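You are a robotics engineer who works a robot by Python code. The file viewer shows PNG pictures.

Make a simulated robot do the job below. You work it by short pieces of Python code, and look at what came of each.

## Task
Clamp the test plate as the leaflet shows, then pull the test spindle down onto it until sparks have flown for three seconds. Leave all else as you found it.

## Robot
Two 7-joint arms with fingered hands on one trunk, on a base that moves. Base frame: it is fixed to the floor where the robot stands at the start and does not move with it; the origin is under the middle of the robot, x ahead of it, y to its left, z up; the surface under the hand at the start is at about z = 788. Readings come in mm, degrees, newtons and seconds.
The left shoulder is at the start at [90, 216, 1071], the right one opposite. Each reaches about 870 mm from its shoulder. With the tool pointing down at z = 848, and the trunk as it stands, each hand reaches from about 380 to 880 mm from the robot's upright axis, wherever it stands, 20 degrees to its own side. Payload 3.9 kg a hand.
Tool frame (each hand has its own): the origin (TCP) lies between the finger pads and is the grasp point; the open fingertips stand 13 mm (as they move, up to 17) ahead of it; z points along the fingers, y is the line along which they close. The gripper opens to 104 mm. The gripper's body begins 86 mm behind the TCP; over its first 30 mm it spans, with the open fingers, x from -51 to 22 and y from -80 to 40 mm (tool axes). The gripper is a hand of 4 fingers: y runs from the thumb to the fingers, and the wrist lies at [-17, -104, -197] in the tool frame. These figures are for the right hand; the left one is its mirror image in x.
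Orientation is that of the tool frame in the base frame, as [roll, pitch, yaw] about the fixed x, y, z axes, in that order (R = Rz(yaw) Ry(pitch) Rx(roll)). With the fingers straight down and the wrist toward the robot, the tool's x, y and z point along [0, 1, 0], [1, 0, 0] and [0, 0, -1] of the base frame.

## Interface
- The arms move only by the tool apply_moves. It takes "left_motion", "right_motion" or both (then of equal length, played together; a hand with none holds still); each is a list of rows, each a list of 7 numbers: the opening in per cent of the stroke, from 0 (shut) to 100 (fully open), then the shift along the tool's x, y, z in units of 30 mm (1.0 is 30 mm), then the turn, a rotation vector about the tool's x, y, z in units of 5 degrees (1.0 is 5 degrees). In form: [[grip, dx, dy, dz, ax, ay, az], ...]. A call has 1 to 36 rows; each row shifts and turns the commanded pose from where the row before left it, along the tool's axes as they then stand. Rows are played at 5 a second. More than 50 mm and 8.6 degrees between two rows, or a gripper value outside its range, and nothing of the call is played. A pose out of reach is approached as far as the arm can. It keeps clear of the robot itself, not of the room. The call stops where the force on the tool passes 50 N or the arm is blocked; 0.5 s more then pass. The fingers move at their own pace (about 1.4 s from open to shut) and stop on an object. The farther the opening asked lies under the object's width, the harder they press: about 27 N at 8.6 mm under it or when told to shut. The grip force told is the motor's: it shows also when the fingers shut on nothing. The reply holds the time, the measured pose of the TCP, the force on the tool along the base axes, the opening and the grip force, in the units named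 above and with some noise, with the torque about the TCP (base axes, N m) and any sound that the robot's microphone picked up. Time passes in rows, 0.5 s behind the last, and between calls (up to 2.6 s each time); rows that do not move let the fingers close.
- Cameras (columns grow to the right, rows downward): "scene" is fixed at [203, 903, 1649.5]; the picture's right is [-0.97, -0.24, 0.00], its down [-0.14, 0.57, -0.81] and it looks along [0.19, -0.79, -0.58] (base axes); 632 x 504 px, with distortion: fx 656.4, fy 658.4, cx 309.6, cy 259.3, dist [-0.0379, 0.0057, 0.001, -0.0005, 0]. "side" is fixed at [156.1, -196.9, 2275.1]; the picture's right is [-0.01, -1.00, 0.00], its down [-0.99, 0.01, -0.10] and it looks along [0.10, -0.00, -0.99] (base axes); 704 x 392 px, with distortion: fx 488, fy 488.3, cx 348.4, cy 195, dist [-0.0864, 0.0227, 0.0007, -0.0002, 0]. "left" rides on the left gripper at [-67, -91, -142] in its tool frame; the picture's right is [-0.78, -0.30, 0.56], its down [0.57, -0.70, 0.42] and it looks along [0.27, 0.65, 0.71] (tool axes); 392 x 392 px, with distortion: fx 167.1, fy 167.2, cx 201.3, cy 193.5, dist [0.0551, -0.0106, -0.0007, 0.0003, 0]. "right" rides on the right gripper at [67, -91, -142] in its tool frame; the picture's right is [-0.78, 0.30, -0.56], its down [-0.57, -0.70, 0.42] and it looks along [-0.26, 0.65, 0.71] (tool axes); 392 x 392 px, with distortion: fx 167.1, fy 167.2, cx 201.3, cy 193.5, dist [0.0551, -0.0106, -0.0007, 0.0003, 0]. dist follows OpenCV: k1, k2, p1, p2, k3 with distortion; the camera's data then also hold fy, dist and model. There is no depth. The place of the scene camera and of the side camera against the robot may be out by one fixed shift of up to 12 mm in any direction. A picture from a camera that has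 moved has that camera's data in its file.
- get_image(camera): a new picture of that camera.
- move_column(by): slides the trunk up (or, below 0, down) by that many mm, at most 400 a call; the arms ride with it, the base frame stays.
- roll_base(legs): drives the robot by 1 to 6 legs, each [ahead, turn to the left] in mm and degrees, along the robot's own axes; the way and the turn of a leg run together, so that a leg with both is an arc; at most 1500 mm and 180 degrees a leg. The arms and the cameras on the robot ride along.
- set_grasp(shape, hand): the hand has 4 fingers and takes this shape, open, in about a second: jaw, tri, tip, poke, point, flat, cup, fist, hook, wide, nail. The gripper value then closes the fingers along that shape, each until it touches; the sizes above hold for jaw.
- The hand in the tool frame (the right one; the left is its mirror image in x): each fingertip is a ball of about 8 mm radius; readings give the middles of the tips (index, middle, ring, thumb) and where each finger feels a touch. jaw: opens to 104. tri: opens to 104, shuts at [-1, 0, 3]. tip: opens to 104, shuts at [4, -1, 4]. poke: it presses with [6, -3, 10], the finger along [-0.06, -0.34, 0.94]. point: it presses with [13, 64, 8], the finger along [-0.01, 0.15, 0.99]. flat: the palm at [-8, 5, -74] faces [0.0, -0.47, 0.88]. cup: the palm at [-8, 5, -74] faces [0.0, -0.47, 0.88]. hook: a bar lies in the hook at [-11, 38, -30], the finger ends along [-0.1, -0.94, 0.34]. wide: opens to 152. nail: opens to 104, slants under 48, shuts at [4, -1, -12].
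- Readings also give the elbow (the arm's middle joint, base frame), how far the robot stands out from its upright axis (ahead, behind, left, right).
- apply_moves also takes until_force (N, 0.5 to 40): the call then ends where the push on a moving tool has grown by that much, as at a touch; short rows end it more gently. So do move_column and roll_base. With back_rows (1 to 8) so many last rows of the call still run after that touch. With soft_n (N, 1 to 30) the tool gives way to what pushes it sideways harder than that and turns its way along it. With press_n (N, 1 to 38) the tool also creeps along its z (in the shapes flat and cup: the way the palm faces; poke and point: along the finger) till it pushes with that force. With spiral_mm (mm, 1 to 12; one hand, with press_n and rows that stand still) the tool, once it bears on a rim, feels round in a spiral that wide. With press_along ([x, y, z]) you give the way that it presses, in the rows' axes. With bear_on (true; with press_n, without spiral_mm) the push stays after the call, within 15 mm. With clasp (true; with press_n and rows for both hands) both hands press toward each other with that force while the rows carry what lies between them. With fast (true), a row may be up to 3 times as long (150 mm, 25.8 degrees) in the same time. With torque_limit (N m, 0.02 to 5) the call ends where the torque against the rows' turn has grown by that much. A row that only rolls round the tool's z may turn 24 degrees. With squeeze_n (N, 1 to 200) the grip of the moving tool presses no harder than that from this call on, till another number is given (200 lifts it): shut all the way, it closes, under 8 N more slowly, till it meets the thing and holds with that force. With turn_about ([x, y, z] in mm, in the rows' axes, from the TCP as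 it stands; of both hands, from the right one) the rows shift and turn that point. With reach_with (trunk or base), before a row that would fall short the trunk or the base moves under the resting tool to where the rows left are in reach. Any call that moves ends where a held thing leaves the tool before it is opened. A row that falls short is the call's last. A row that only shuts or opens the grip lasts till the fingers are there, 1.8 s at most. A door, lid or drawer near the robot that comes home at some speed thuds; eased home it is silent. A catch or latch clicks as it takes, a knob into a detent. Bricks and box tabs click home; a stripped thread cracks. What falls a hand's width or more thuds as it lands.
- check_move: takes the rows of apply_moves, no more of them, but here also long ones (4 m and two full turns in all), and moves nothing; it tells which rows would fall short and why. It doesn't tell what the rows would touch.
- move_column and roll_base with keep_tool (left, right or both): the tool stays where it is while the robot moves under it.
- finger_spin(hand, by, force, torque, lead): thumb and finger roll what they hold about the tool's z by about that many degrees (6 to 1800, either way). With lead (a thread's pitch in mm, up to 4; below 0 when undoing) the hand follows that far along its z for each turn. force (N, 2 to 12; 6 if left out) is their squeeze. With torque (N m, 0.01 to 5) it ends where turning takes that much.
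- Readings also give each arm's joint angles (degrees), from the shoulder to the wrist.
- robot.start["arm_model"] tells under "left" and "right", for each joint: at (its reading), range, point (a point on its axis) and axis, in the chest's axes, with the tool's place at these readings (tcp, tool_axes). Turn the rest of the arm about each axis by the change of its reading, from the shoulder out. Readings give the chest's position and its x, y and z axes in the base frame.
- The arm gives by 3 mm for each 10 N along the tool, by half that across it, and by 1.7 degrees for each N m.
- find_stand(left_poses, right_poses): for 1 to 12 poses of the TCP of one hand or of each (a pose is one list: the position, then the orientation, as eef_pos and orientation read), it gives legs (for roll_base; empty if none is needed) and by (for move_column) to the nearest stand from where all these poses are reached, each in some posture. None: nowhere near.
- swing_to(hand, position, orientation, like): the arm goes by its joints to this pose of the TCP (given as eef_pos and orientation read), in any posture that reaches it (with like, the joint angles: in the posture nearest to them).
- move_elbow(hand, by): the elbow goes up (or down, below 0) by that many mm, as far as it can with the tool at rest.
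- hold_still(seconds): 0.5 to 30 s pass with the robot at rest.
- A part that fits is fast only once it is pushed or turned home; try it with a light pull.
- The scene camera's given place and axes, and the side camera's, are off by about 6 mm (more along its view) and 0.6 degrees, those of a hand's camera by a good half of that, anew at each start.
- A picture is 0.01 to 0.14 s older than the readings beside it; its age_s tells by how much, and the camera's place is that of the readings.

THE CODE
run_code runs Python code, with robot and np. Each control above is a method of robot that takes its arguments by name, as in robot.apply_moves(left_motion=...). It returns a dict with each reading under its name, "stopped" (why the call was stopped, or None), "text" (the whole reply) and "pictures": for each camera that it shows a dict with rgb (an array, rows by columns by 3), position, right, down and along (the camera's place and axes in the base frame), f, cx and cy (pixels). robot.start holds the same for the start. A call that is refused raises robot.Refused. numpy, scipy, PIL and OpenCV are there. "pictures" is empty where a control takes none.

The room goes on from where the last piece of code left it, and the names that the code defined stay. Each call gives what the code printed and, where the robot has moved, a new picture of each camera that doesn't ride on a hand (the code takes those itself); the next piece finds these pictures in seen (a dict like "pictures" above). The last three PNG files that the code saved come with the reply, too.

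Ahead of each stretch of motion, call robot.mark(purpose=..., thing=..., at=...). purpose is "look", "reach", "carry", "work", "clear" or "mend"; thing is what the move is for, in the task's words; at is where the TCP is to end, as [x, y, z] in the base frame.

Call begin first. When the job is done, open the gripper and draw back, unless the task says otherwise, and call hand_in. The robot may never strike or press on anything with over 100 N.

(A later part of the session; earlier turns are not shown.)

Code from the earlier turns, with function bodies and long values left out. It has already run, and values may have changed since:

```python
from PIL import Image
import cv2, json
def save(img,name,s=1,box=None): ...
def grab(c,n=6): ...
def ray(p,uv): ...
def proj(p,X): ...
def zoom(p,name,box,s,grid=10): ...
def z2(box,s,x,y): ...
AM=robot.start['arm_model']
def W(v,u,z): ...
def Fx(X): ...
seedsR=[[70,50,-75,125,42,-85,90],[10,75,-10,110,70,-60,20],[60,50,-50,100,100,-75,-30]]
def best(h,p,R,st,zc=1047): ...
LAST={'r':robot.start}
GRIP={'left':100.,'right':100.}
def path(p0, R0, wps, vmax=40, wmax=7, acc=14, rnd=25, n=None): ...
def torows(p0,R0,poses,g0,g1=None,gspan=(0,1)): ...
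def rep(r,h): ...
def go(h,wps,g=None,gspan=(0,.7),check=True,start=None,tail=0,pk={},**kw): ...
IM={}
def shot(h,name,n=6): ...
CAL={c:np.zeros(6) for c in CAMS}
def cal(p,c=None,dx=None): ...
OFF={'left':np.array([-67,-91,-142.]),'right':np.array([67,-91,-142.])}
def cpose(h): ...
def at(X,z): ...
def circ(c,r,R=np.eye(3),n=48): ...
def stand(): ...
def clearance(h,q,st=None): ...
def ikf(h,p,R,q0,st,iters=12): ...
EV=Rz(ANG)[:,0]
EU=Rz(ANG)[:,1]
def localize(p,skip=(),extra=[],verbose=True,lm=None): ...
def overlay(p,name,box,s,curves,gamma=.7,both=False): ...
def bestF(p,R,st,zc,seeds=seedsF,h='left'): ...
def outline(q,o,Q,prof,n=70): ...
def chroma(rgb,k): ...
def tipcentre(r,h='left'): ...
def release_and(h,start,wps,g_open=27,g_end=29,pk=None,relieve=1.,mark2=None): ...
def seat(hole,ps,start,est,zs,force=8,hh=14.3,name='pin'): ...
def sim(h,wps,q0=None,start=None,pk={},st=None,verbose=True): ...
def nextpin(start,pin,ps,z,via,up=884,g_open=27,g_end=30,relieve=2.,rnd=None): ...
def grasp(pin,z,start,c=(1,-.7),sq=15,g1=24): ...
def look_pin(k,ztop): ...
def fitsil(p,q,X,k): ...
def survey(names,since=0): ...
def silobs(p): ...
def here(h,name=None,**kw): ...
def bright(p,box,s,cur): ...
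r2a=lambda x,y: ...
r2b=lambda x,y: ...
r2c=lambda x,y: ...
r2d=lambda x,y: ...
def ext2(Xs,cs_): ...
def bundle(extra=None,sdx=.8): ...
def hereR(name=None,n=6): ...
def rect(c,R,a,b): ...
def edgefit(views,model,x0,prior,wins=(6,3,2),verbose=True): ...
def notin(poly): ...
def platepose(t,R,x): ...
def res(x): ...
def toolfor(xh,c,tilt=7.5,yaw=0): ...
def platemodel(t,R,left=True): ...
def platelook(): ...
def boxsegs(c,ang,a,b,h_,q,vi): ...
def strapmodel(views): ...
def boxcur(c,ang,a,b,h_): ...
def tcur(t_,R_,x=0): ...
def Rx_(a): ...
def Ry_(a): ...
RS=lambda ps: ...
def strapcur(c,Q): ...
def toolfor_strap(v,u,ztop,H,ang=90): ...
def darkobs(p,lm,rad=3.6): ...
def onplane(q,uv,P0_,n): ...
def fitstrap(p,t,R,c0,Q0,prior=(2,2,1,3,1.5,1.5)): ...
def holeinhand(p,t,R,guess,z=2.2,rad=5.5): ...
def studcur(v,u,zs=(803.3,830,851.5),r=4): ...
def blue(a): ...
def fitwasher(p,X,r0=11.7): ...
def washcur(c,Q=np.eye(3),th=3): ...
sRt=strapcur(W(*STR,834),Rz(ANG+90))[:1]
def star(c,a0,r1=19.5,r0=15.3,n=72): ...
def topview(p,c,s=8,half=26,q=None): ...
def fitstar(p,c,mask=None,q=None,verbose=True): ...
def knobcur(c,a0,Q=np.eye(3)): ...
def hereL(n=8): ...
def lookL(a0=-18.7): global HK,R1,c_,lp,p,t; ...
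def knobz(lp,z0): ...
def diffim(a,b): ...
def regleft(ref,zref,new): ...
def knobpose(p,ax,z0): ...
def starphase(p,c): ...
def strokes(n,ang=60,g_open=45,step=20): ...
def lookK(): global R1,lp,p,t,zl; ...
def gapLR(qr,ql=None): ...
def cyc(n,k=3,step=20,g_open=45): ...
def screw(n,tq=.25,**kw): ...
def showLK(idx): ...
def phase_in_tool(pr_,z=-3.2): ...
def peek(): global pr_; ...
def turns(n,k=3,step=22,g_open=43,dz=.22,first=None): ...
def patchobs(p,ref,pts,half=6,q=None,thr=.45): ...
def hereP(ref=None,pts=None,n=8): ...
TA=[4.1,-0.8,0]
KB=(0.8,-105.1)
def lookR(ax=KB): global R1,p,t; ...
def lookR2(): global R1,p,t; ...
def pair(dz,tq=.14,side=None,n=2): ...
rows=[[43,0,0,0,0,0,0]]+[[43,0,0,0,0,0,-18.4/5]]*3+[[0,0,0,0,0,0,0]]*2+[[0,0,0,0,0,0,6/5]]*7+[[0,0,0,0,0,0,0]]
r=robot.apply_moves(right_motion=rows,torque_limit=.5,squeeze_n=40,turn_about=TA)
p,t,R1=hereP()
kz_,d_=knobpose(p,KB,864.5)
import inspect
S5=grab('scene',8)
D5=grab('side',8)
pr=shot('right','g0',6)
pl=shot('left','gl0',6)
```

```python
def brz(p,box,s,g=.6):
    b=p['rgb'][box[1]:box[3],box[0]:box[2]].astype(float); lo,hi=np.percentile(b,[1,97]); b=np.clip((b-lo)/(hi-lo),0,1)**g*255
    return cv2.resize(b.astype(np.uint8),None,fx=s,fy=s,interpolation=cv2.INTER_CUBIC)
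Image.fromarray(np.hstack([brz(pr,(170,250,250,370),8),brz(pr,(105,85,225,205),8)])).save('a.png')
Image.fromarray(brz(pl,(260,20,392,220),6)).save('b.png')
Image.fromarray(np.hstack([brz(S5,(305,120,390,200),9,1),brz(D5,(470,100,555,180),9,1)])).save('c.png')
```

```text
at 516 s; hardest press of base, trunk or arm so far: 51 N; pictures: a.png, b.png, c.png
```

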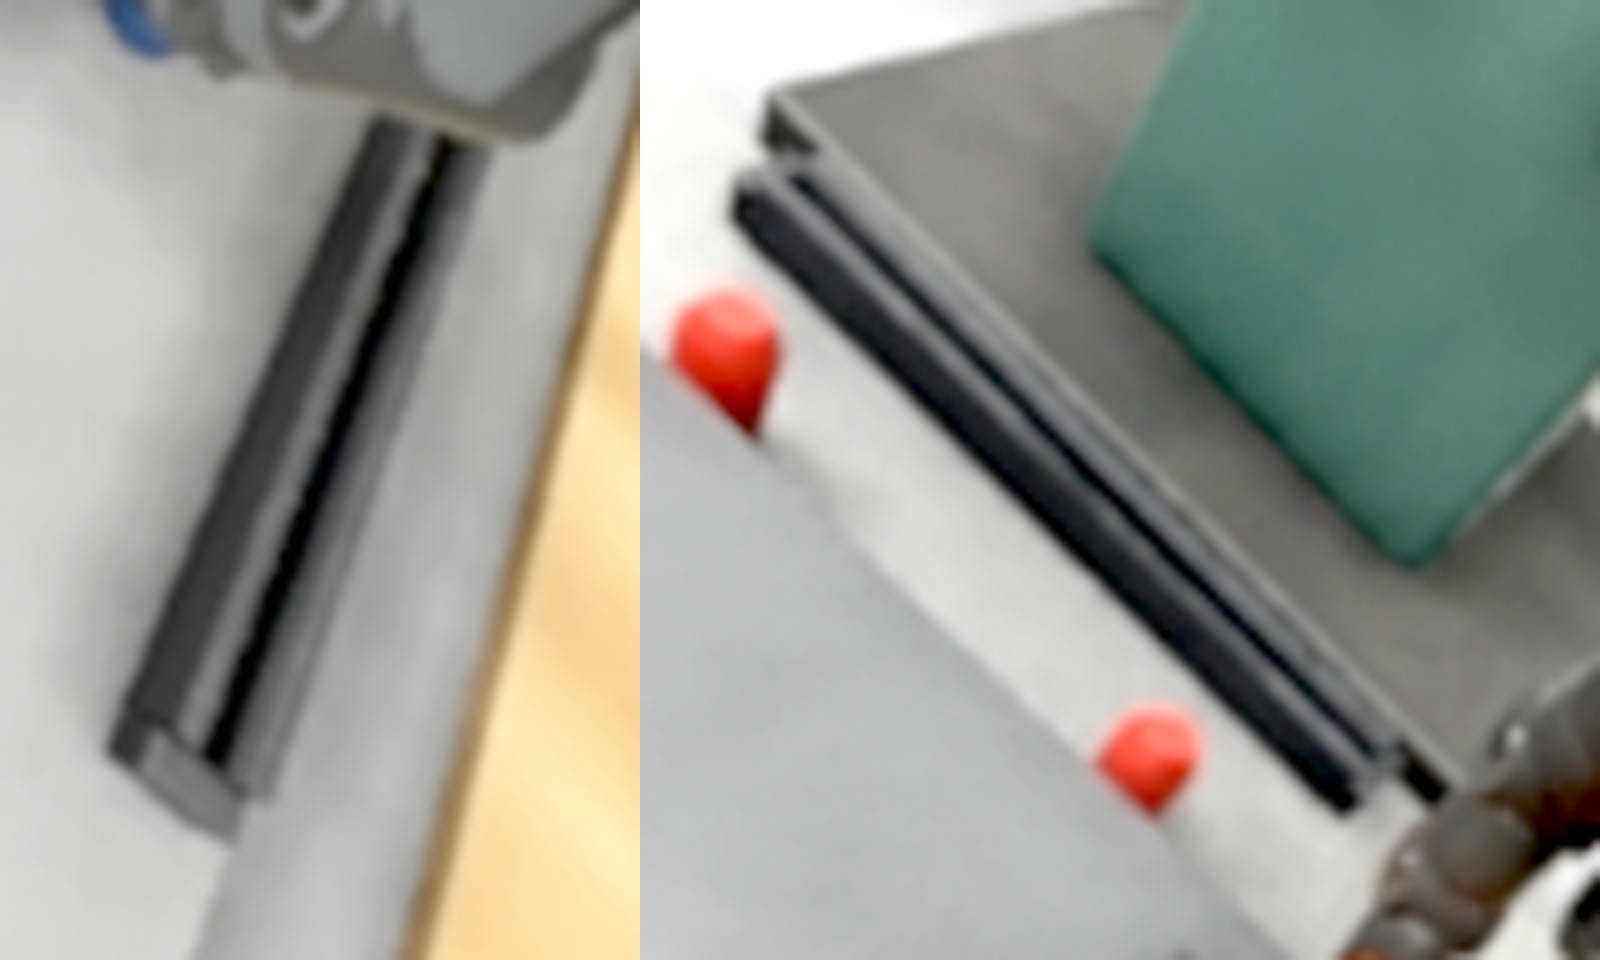

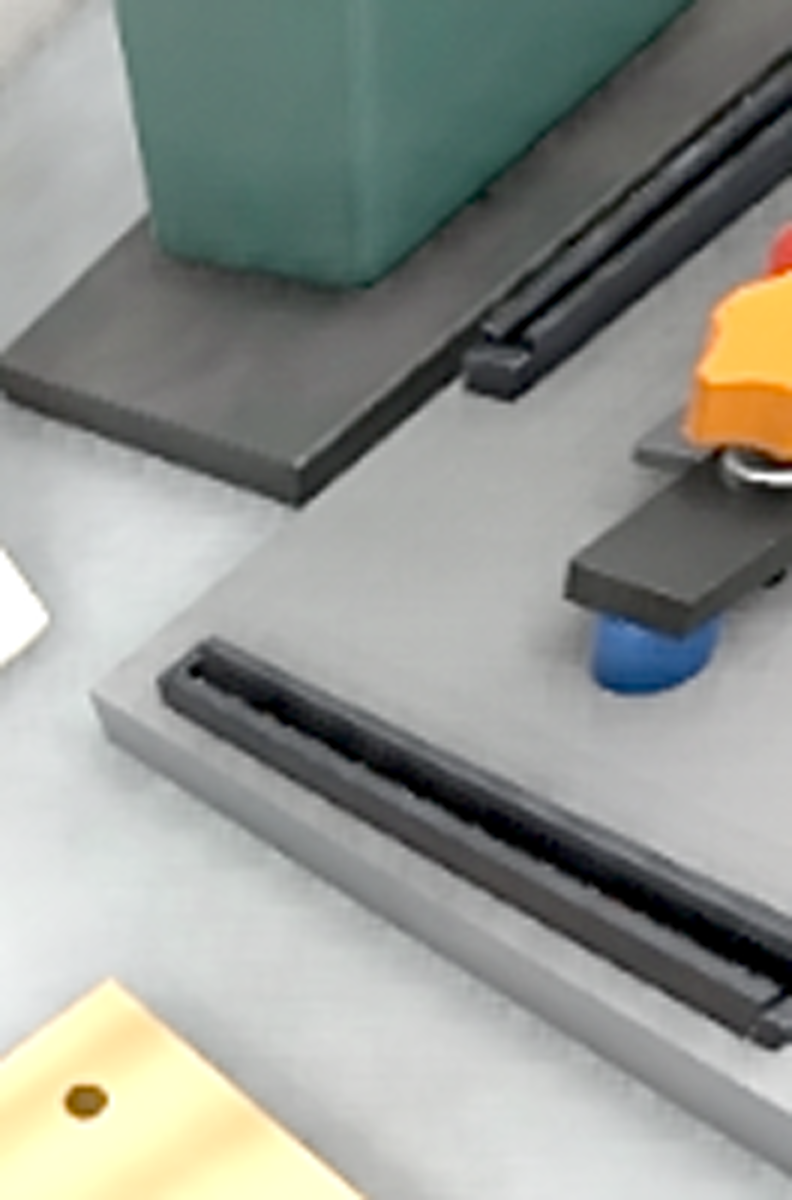

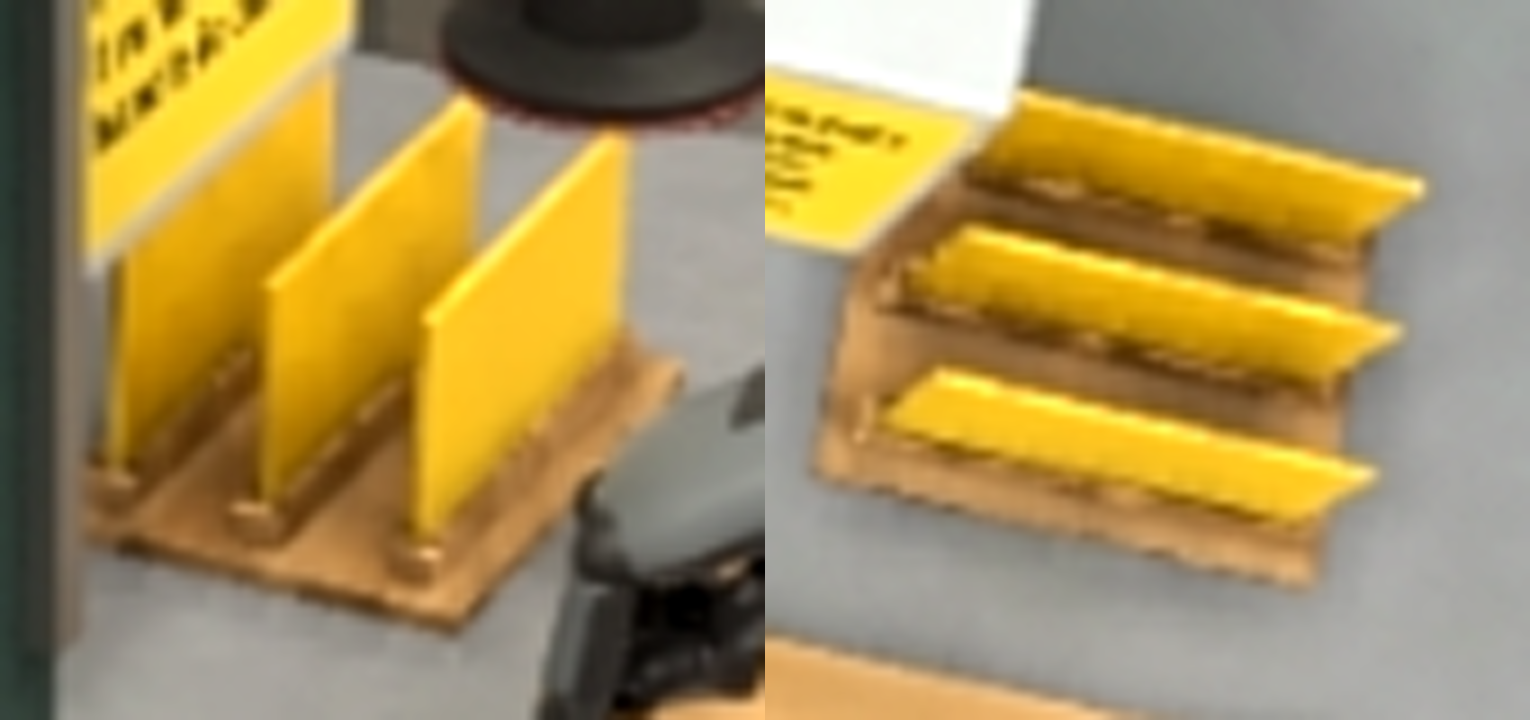

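```python
def vis(q,X):
    X=np.atleast_2d(X); d=(X-q['position'])@q['along']; uv=proj(q,X); return (d>40)&(uv.min(1)>4)&(uv.max(1)<388)
keys=[]
for k,p_ in IM.items():
    if isinstance(p_,dict) and p_.get('h') in('left','right'):
        q=p_['loc'][0] if 'loc' in p_ else cal(p_)
        f=lambda a,b:''.join('x' if v else '.' for v in vis(q,np.array([a,b])))
        print(k,p_['h'][0],'L' if 'loc' in p_ else '-',np.round(Fx(q['position'])).astype(int),'L',f(W(-80,187,815),W(80,187,815)),'B',f(W(95,80,815),W(95,-80,815)),'R',f(W(-80,-187,815),W(80,-187,815)),'G',f(W(170,-305,872),W(170,-454,872)),end=' | ')
print(CAL)
```

```text
l0 l - [  84  142 1094] L .x B .. R .. G .. | r0 r L [ -78 -165 1132] L .. B xx R xx G xx | l1 l - [-125  474 1104] L .. B .. R .. G .. | l2 l L [-156  253 1103] L xx B xx R .. G .. | r1 r L [-344 -361 1134] L x. B .x R xx G xx | l3 l - [-156  253 1103] L xx B xx R .. G .. | l4 l - [-43 184 978] L xx B .. R .. G .. | l5 l - [-43 180 954] L xx B .. R .. G .. | l6 l - [-42 180 953] L xx B .. R .. G .. | l7 l - [-42 180 952] L xx B .. R .. G .. | l8 l L [ -63   13 1011] L xx B xx R x. G .. | l9 l L [-65  12 976] L .x B xx R .. G .. | l10 l L [-66  11 956] L .x B xx R .. G .. | l11 l L [-67  12 956] L .x B xx R .. G .. | l12 l L [ -66   12 1019] L xx B xx R x. G .. | l13 l L [-161  309 1039] L xx B xx R .. G .. | x21 l L [-81 224 952] L .. B .. R .. G .. | x22 l L [ -68 -187  979] L xx B xx R xx G .. | x23 l L [ -63 -186  958] L xx B xx R xx G .. | x24 l L [-95 359 953] L xx B .. R .. G .. | x25 l L [ -85 -122  975] L .x B xx R .x G x. | x26 l L [ -83 -124  957] L .x B xx R .x G x. | x27 l L [-80 362 953] L .. B .. R .. G .. | x28 l L [-94 172 976] L x. B xx R xx G xx | x29 l L [-93 172 958] L x. B xx R xx G xx | x30 l L [-138  210  958] L xx B x.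 R .. G .. | x31 l L [ -45 -112  980] L .x B xx R .x G .. | x32 l L [ -46 -112  960] L .x B xx R .x G .x | x33 l L [-92 262 956] L .x B xx R .. G .. | x34 l L [-49 -14 983] L .x B xx R xx G .x | x35 l L [-52 -12 961] L .x B xx R .x G .. | x36 l L [-80 269 955] L .. B .. R .. G .. | x37 l L [-135 -114  983] L xx B xx R xx G .. | x38 l L [-135 -113  983] L xx B xx R xx G .. | x39 l L [-138 -112  960] L xx B xx R xx G .. | x40 l L [-74 384 956] L .. B .. R .. G .. | x41 l L [-143  -12  982] L xx B xx R .x G .. | x42 l L [-146  -10  960] L xx B xx R .x G .. | x43 l L [-86 301 954] L .x B .. R .. G .. | x44 l L [-112 -122 1010] L .. B xx R xx G xx | x45 l L [-113 -124  958] L .. B xx R xx G xx | x46 l L [-108  326  954] L .. B .. R .. G .. | x47 l L [-53  31 982] L xx B x. R .. G .. | x48 l L [-51  33 977] L xx B x. R .. G .. | x49 l L [-53  33 957] L xx B x. R .. G .. | x50 l L [-105  132 1028] L xx B x. R .. G x. | r2 r L [-172 -302 1032] L .. B .x R xx G xx | x52 l L [-121  271 1041] L xx B x. R .. G x. | x53 r L [-175 -304  958] L .. B .. R xx G xx | x54 r L [-174 -305  957] L .. B .. R xx G xx | x55 r L [-174 -304 1017] L .. B .x R xx G xx | x56 r L [ -84   49 1021] L .x B xx R xx G x. | x57 l L [-120  271 1041] L xx B x. R .. G x. | x58 r L [-87  51 992] L .x B xx R xx G x. | x59 l L [-120  271 1041] L xx B x. R .. G x. | x60 r L [-88  51 975] L .x B xx R xx G .. | x61 l L [-120  271 1041] L xx B x. R .. G x. | x62 r L [-89  52 975] L .x B xx R xx G .. | x63 l L [-120  271 1041] L xx B x. R .. G x. | lq l - [-120  270 1042] L xx B x. R .. G .. | x66 r L [ -38 -235  972] L .. B .x R .x G xx | x67 r L [ -42 -234  942] L .. B x. R .x G xx | x68 r L [ -40 -234  942] L .. B x. R .x G xx | x69 r L [ -39 -235  958] L .. B x. R .x G xx | x70 r L [-102  169 1015] L xx B xx R .x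 G x. | lq2 l L [-120  271 1041] L xx B x. R .. G x. | x72 r - [-103  170 1016] L xx B xx R .x G xx | x73 r L [-102  170 1015] L xx B xx R .x G x. | x74 r L [-100  171 1010] L xx B xx R .x G x. | x75 r L [-100  171  978] L xx B xx R .x G x. | x76 r L [  45 -238  972] L .. B .. R .. G .x | x77 r L [  47 -233  944] L .. B .. R .. G .x | x78 r L [  47 -234  942] L .. B .. R .. G .x | x79 r L [  46 -235  968] L .. B .. R .. G .x | x80 r L [ -99  -39 1017] L .. B xx R xx G xx | x81 r L [-101  -40 1010] L .. B xx R xx G xx | x82 r L [-101  -39  988] L x. B xx R xx G xx | x83 r L [-101  -40  979] L .. B xx R xx G xx | x84 r L [-174 -380  993] L .. B .. R .x G xx | x85 r L [-172 -381  957] L .. B x. R .. G xx | x86 r L [-174 -381  938] L .. B .. R .. G xx | x87 r L [-173 -382  928] L .. B .. R .. G .x | x88 r L [-173 -382  928] L .. B .. R .. G .x | x89 r L [-174 -381  961] L .. B x. R .x G xx | x90 r L [ -93  165 1003] L xx B xx R .x G x. | x91 r L [-92 167 997] L xx B xx R .x G x. | x92 r L [-92 168 987] L xx B xx R .x G x. | x93 r L [-92 167 978] L xx B xx R .x G x. | x94 r L [-175 -318  986] L .. B .. R .x G xx | x95 r L [-169 -321  952] L .. B x. R .x G xx | x96 r L [-168 -322  940] L .. B .. R .x G xx | x97 r L [-168 -281  945] L .. B .. R xx G xx | x98 r L [-157 -290  978] L .. B .x R xx G xx | x99 r L [-161 -292  937] L .. B .. R xx G xx | x100 r L [-162 -290  928] L .. B .. R xx G xx | x101 r L [-162 -290  928] L .. B .. R xx G xx | x102 r L [-160 -292  961] L .. B .. R xx G xx | x103 r L [ -89  -44 1002] L x. B xx R xx G xx | x104 r L [-91 -43 997] L x. B xx R xx G xx | x105 r L [-91 -42 997] L x. B xx R xx G xx | x106 r L [-92 -42 990] L .. B xx R xx G xx | x107 r L [-92 -42 978] L .. B xx R xx G xx | x108 r L [ -43 -376  991] L .. B .. R .. G xx | x109 r L [ -43 -375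  956] L .. B .. R .. G xx | x110 r L [ -45 -375  953] L .. B .. R .. G xx | x111 r L [ -43 -376  988] L .. B .x R .. G xx | x112 r L [ -91  171 1030] L xx B xx R .x G x. | x113 r L [ -91  170 1030] L xx B xx R .x G x. | x114 r L [ -93  168 1023] L xx B xx R .x G x. | x115 r L [ -93  168 1013] L xx B xx R .x G x. | lq116 l L [-120  271 1041] L xx B x. R .. G x. | x117 r L [ -93  173 1006] L xx B xx R .x G x. | lq118 l L [-120  271 1041] L xx B x. R .. G x. | x119 r L [ -99  155 1011] L xx B xx R .x G x. | x120 r L [  -8  216 1011] L xx B xx R xx G xx | lq121 l L [-119  271 1041] L xx B x. R .. G x. | tmp l - [-120  272 1041] L xx B x. R .. G x. | lk0 l - [-120  271 1041] L xx B x. R .. G x. | lk1 l - [-120  271 1041] L xx B x. R .. G x. | x125 r L [-102  154 1009] L xx B xx R .x G x. | lq126 l L [-119  271 1041] L xx B x. R .. G x. | lk2 l - [-135  311 1067] L .x B x. R .. G .. | rk2 r L [  -8  217 1010] L xx B xx R xx G xx | lk129 l - [-134  310 1067] L .x B x. R .. G .. | rk130 r L [  -9  215 1008] L xx B xx R xx G xx | lk131 l - [-135  311 1067] L .x B x. R .. G .. | rk132 r L [  -9  217 1007] L xx B xx R xx G xx | x133 r L [-101  155 1004] L xx B xx R .x G x. | lk134 l - [-134  310 1069] L .x B x. R .. G .. | x135 r L [-105  148 1005] L xx B xx R .x G .. | x136 r L [-103  148 1005] L xx B xx R .x G .. | lk137 l - [-134  310 1069] L .x B x. R .. G .. | rk138 r L [ -58  200 1005] L xx B xx R xx G xx | lk139 l - [-136  310 1067] L .x B x. R .. G .. | rk140 r L [ -17  213 1006] L xx B xx R xx G xx | x141 r L [ -82 -199  983] L .. B .x R xx G xx | x142 r L [ -68 -193  954] L .. B .. R xx G xx | kg r L [ -70 -194  954] L .. B .. R xx G xx | x144 r L [ -91  -42 1028] L .. B xx R xx G xx | x145 r L [ -94  -43 1023] L .. B xx R xx G xx | x146 r L [ -93  -43 1013] L .. B xx R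 xx G xx | x147 r L [ -61  -12 1012] L .. B .x R xx G xx | x148 r L [ -61  -11 1008] L .. B xx R xx G xx | x149 r L [ -61  -12 1010] L .. B xx R xx G xx | x150 r L [ -60  -10 1009] L .. B .x R xx G xx | x151 r L [ -61  -12 1009] L .. B .x R xx G xx | x152 r L [ -88  -39 1008] L x. B xx R xx G xx | x153 r L [-103  -60 1007] L .x B xx R xx G xx | g0 r - [-104  -62 1008] L .x B xx R xx G xx | gl0 l - [-135  312 1067] L .x B x. R .. G .. | {'scene': array([ -2.8, -14.6,  -2.1,   0.5,  -0.1,  -0.1]), 'side': array([ 5.2,  4.3, -4.3, -0.5, -0. , -0.2]), 'left': array([ 0.4,  1.5,  2. , -0.1, -0.6,  0. ]), 'right': array([ 1.6,  1.6, -4.8,  0.6,  0.2,  0. ])}
at 516 s; hardest press of base, trunk or arm so far: 51 N; pictures: none, as the robot has not moved
```

```python
def ortho(p,O,A,B,a,b,s,g=.6,grid=5,q=None,lohi=(1,90)):
    # image of plane O + x*A + y*B ; x in a=(a0,a1) to the right, y in b=(b0,b1) downward
    q=q or (p['loc'][0] if 'loc' in p else cal(p)); xs=np.linspace(a[0],a[1],int(abs(a[1]-a[0])*s)+1); ys=np.linspace(b[0],b[1],int(abs(b[1]-b[0])*s)+1)
    P_=O+xs[None,:,None]*A+ys[:,None,None]*B; uv=proj(q,P_.reshape(-1,3)).reshape(len(ys),len(xs),2).astype(np.float32)
    im=cv2.remap(p['rgb'],uv[...,0],uv[...,1],cv2.INTER_CUBIC).astype(float)
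    if g: lo,hi=np.percentile(im,lohi); im=np.clip((im-lo)/(hi-lo+1e-6),0,1)**g*255
    im=im.astype(np.uint8).copy()
    if grid:
        for x in range(int(np.ceil(min(a)/grid)*grid),int(max(a))+1,grid):
            X=int(abs(x-a[0])*s); cv2.line(im,(X,0),(X,6),(255,0,255),1)
            if x%(2*grid)==0: cv2.putText(im,str(x),(X-12,17),0,.35,(255,0,255),1)
        for y in range(int(np.ceil(min(b)/grid)*grid),int(max(b))+1,grid):
            Y=int(abs(y-b[0])*s); cv2.line(im,(0,Y),(6,Y),(255,0,255),1)
            if y%(2*grid)==0: cv2.putText(im,str(y),(8,Y+4),0,.35,(255,0,255),1)
    return im
EZ=np.array([0,0,1.])
Image.fromarray(np.hstack([ortho(IM[k],W(0,0,815),EU,EV,(205,165),(95,-95),5) for k in ['x75','x93','x117','x119','rk138','x120','x30','x50']])).save('a.png')
Image.fromarray(np.hstack([ortho(IM[k],W(0,0,815),EU,EV,(-165,-205),(95,-95),5) for k in ['x142','x141','x66','x67','x83','x107','x153','x100']])).save('b.png')
Image.fromarray(np.vstack([ortho(IM[k],W(0,0,815),EU,EV,(95,-95),(108,78),6) for k in ['x62','x83','x153','x75','x10' if 0 else 'l10','x35']])).save('c.png')
```

```text
at 516 s; hardest press of base, trunk or arm so far: 51 N; pictures: a.png, b.png, c.png
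```

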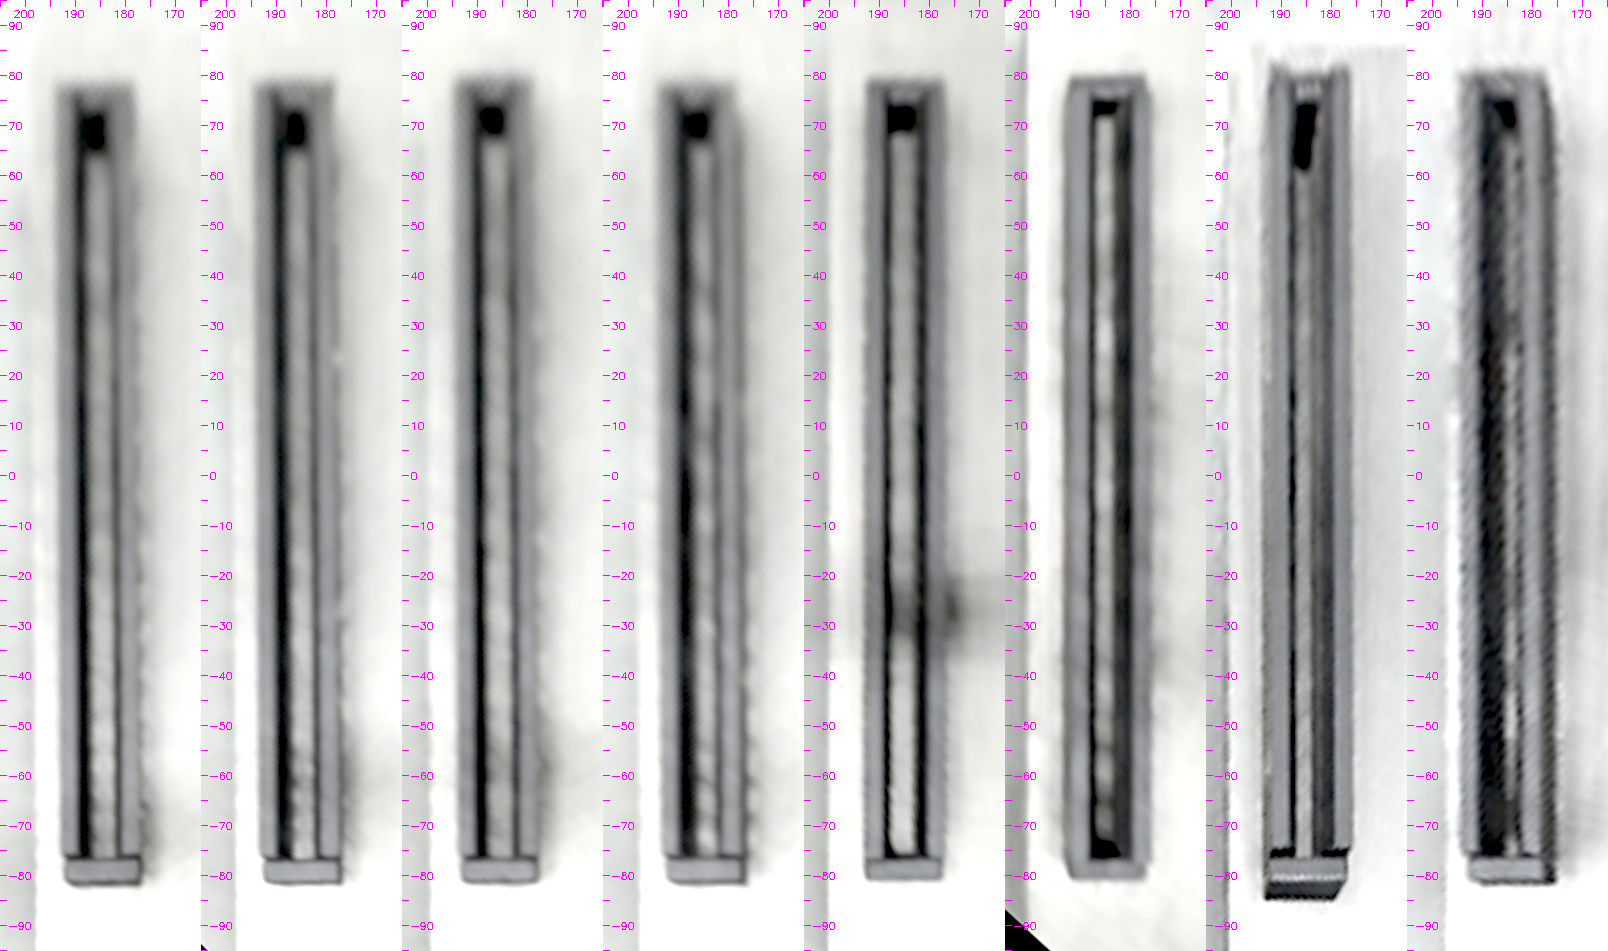

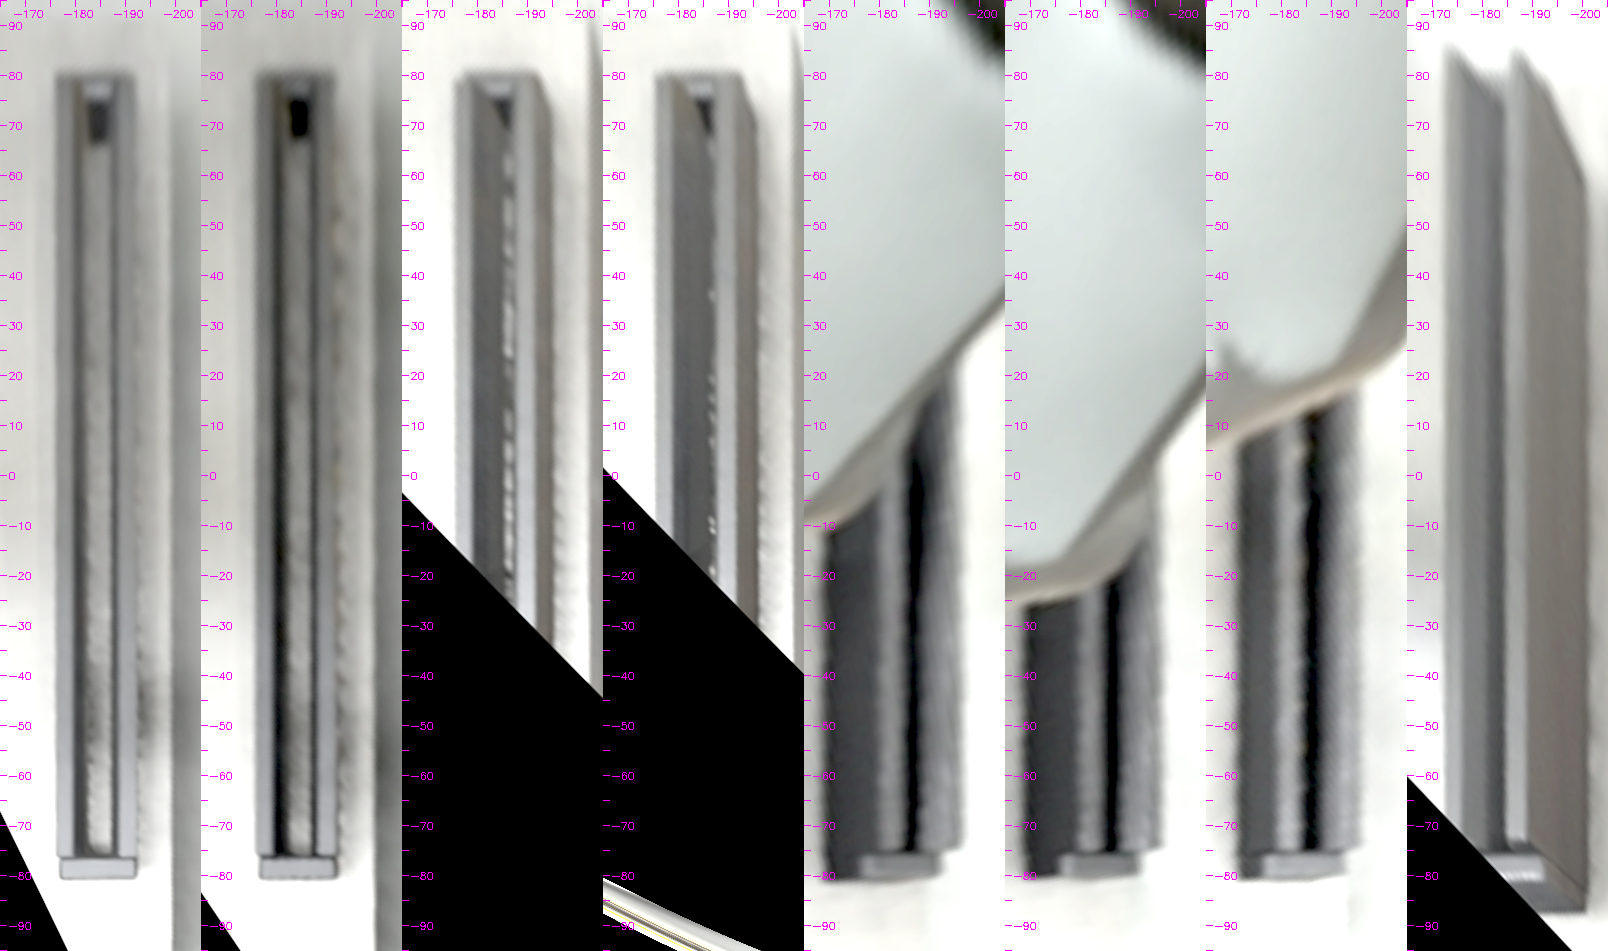

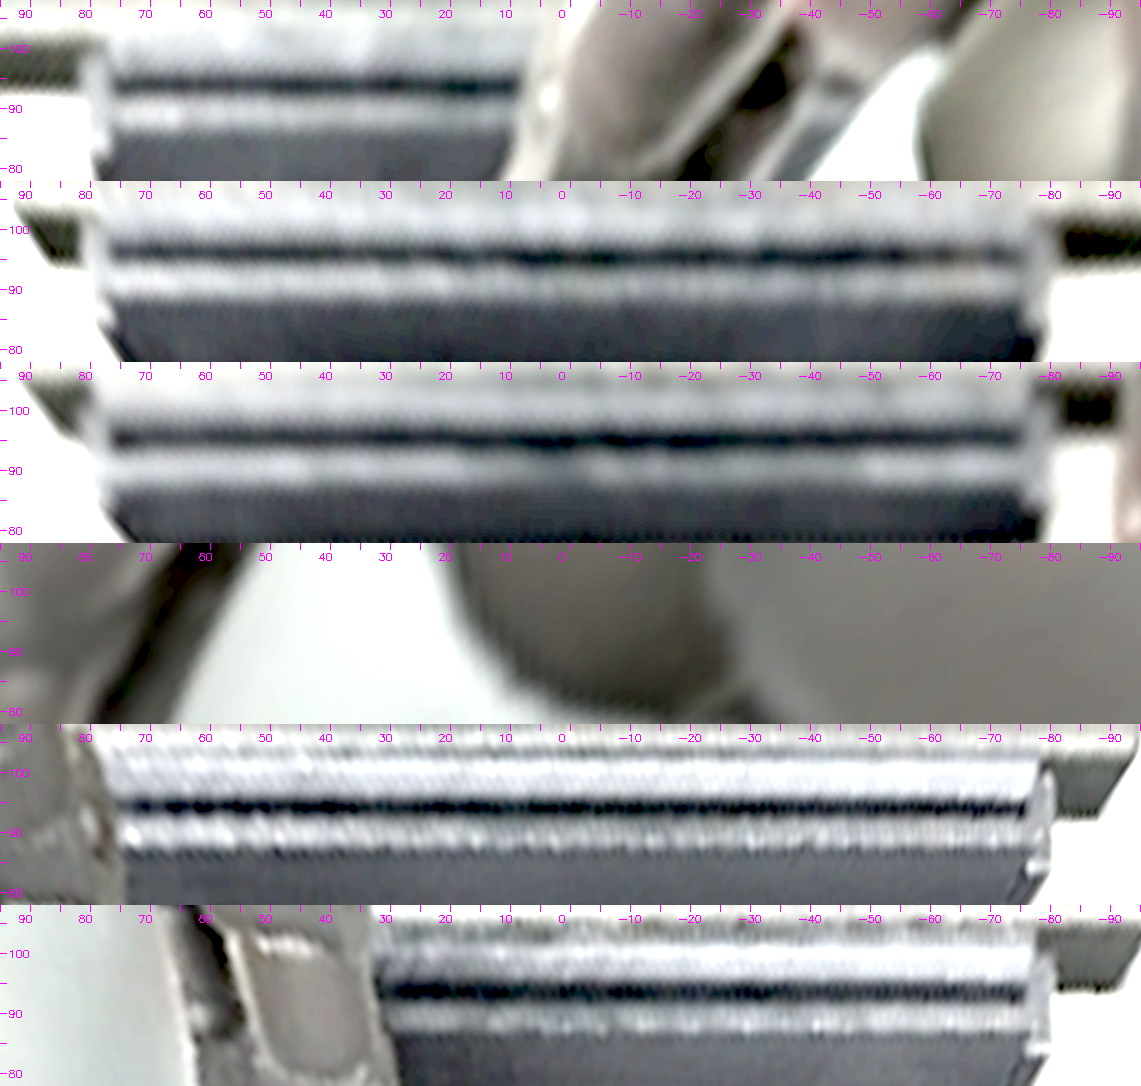

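```python
zoom(IM['x153'],'a.png',(130,0,392,200),5,20)
zoom(IM['x120'],'b.png',(0,0,392,392),3,20)
zoom(IM['x108'],'c.png',(0,0,392,392),3,20)
```

```text
at 516 s; hardest press of base, trunk or arm so far: 51 N; pictures: a.png, b.png, c.png
```

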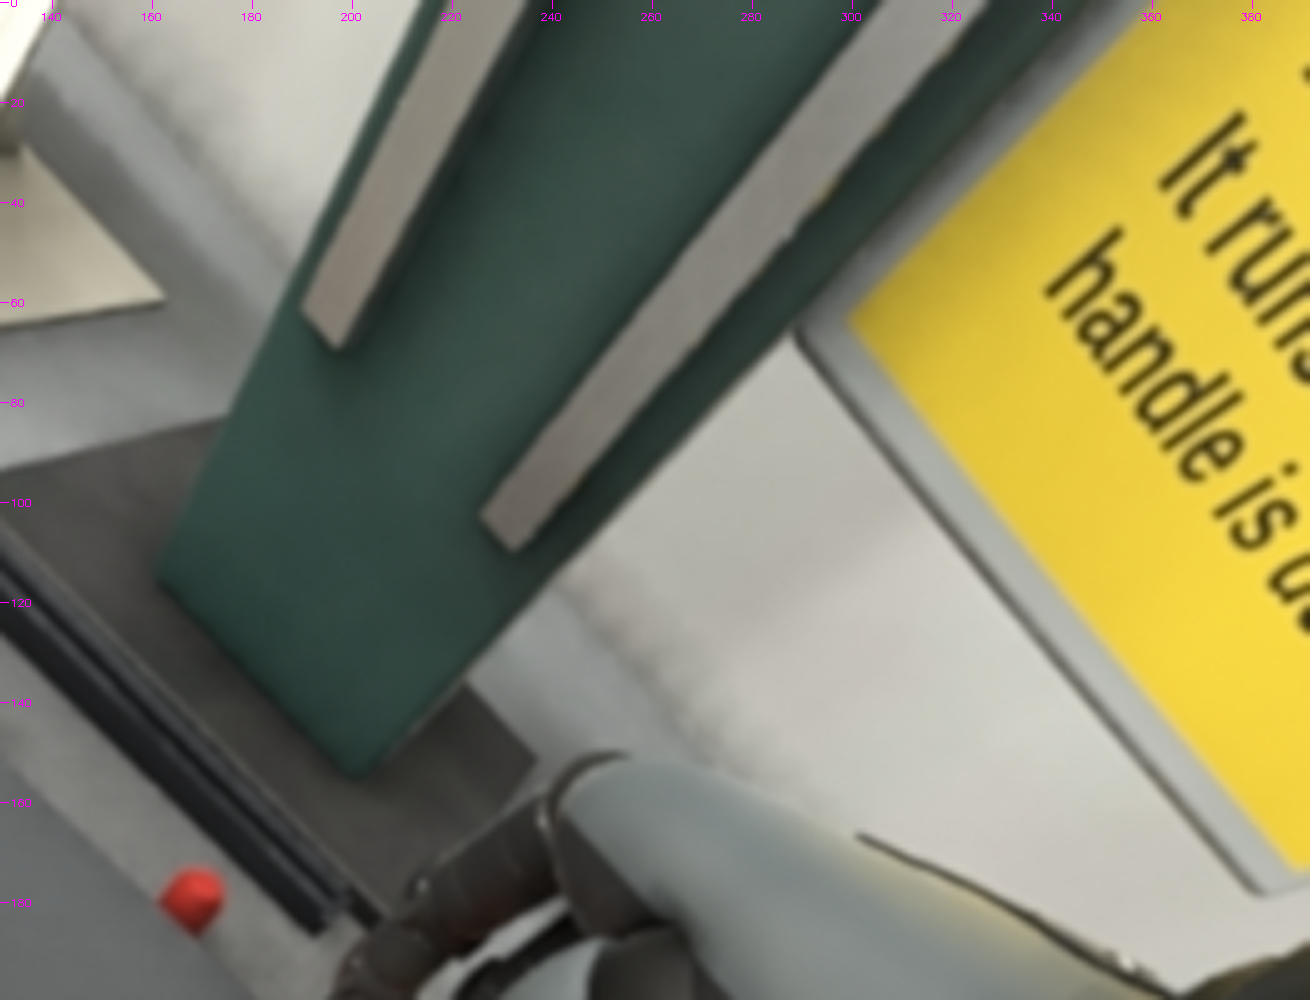

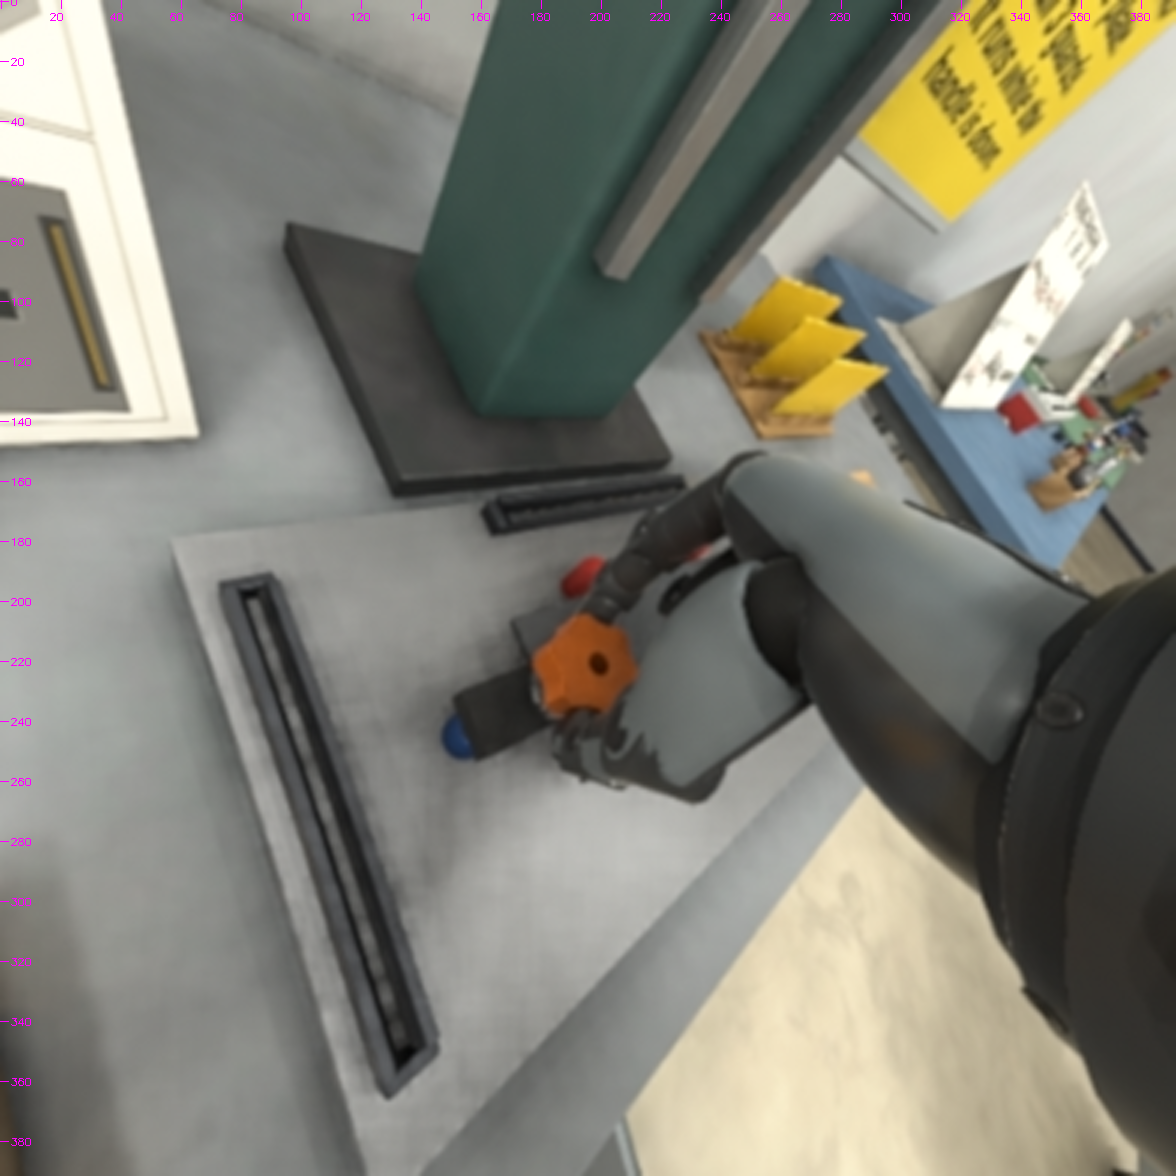

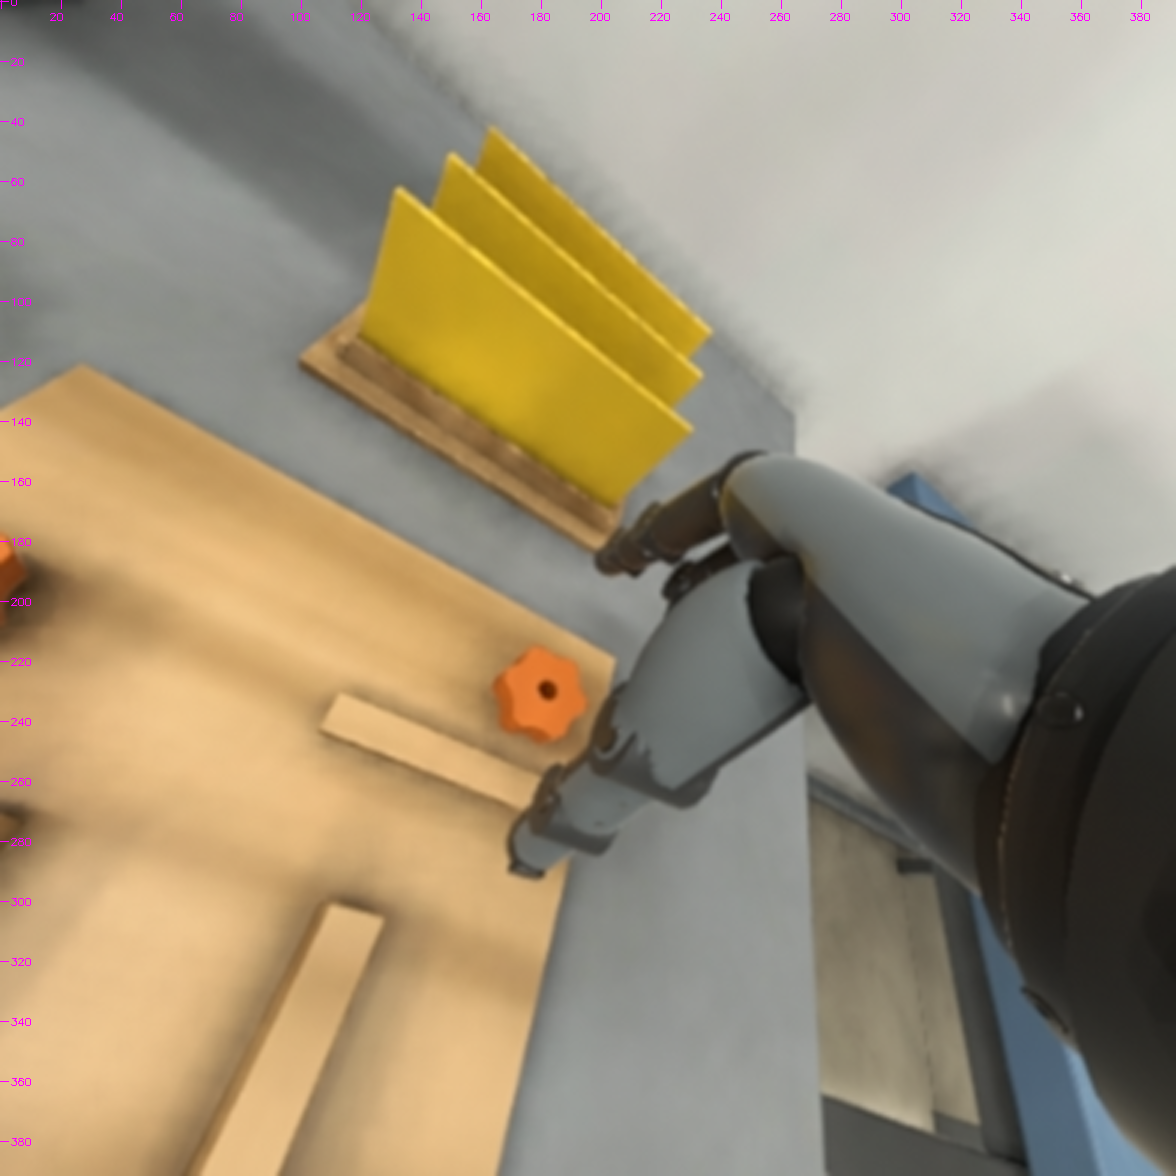

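```python
qa=IM['x153']['loc'][0]; qb=IM['x120']['loc'][0]; qc=IM['x108']['loc'][0]
A_=lambda x,y:z2((130,0),5,x,y); B_=lambda x,y:z2((0,0),3,x,y)
def T2(obs):
    M=np.zeros((3,3));b=np.zeros(3)
    for q,uv in obs:
        d=np.ravel(ray(q,uv)) if not isinstance(ray(q,uv),tuple) else np.ravel(ray(q,uv)[1]); d=d/np.linalg.norm(d); P_=np.eye(3)-np.outer(d,d); M+=P_; b+=P_@q['position']
    X=np.linalg.solve(M,b); return Fx(X),[round(float(np.linalg.norm(proj(q,X)[0]-uv)),1) for q,uv in obs]
print('col L',T2([(qa,A_(157,578)),(qb,B_(480,415))]))
print('col R',T2([(qa,A_(358,783)),(qb,B_(606,417))]))
print('bar L l',T2([(qa,A_(301,308)),(qb,B_(606,275))]))
print('bar L r',T2([(qa,A_(338,350)),(qb,B_(625,277))]))
print('bar R l',T2([(qa,A_(480,514)),(qb,B_(700,296))]))
print('bar R r',T2([(qa,A_(515,552)),(qb,B_(713,298))]))
print('sign',T2([(qa,A_(1262,893)),(qb,B_(944,230))]))
for n,a,b in [('g1l',(398,187),(839,360)),('g1r',(692,429),(887,371)),('g2l',(451,153),(811,318)),('g2r',(703,375),(865,334)),('g3l',(492,127),(785,278)),('g3r',(712,330),(842,299))]:
    print(n,T2([(qc,B_(*a)),(qb,B_(*b))]))
```

```text
col L (array([161.7,  50.7, 801.9]), [0.2, 0.3])
col R (array([162.8, -53.2, 801.5]), [0.7, 0.6])
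bar L l (array([146.7,  41.3, 909.3]), [0.0, 0.0])
bar L r (array([148.6,  28.3, 909.2]), [0.2, 0.3])
bar R l (array([148.4, -27.6, 909.7]), [0.5, 0.4])
bar R r (array([150.4, -41.5, 909.4]), [0.4, 0.4])
sign (array([ 168.9, -243.4,  982.8]), [0.4, 0.3])
g1l (array([ 166.5, -306.3,  873.9]), [0.6, 0.2])
g1r (array([ 169.5, -452.9,  870.2]), [0.8, 0.4])
g2l (array([ 216.9, -305.9,  873. ]), [0.6, 0.3])
g2r (array([ 220. , -453. ,  871.1]), [0.1, 0.0])
g3l (array([ 266.4, -306.1,  872.5]), [0.3, 0.2])
g3r (array([ 271.1, -452.9,  871.1]), [0.1, 0.1])
at 516 s; hardest press of base, trunk or arm so far: 51 N; pictures: none, as the robot has not moved
```

```python
tR,RR=cpose('right'); tL,RL=cpose('left')
a=ortho(S5,tR+RR@[-10,0,0],RR[:,1],RR[:,2],(90,-200),(-280,30),3,g=0,grid=10)
b=ortho(S5,tL+RL@[10,0,0],RL[:,1],RL[:,2],(90,-200),(-280,30),3,g=0,grid=10)
Image.fromarray(np.hstack([a,b])).save('a.png')
print(RR.T@(cal(S5)['position']-tR),RL.T@(cal(S5)['position']-tL))
print(AM['right']['range'],OFF)
print(seedsR)
```

```text
[1285.8 -189.6 -794. ] [ 707.2 -459.  -734. ]
[[-66.0, 170.0], [-23.0, 147.0], [-147.0, 147.0], [2.0, 144.0], [-164.0, 164.0], [-115.0, 115.0], [-172.0, 172.0]] {'left': array([ -67.,  -91., -142.]), 'right': array([  67.,  -91., -142.])}
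[[70, 50, -75, 125, 42, -85, 90], [10, 75, -10, 110, 70, -60, 20], [60, 50, -50, 100, 100, -75, -30]]
at 516 s; hardest press of base, trunk or arm so far: 51 N; pictures: a.png
```

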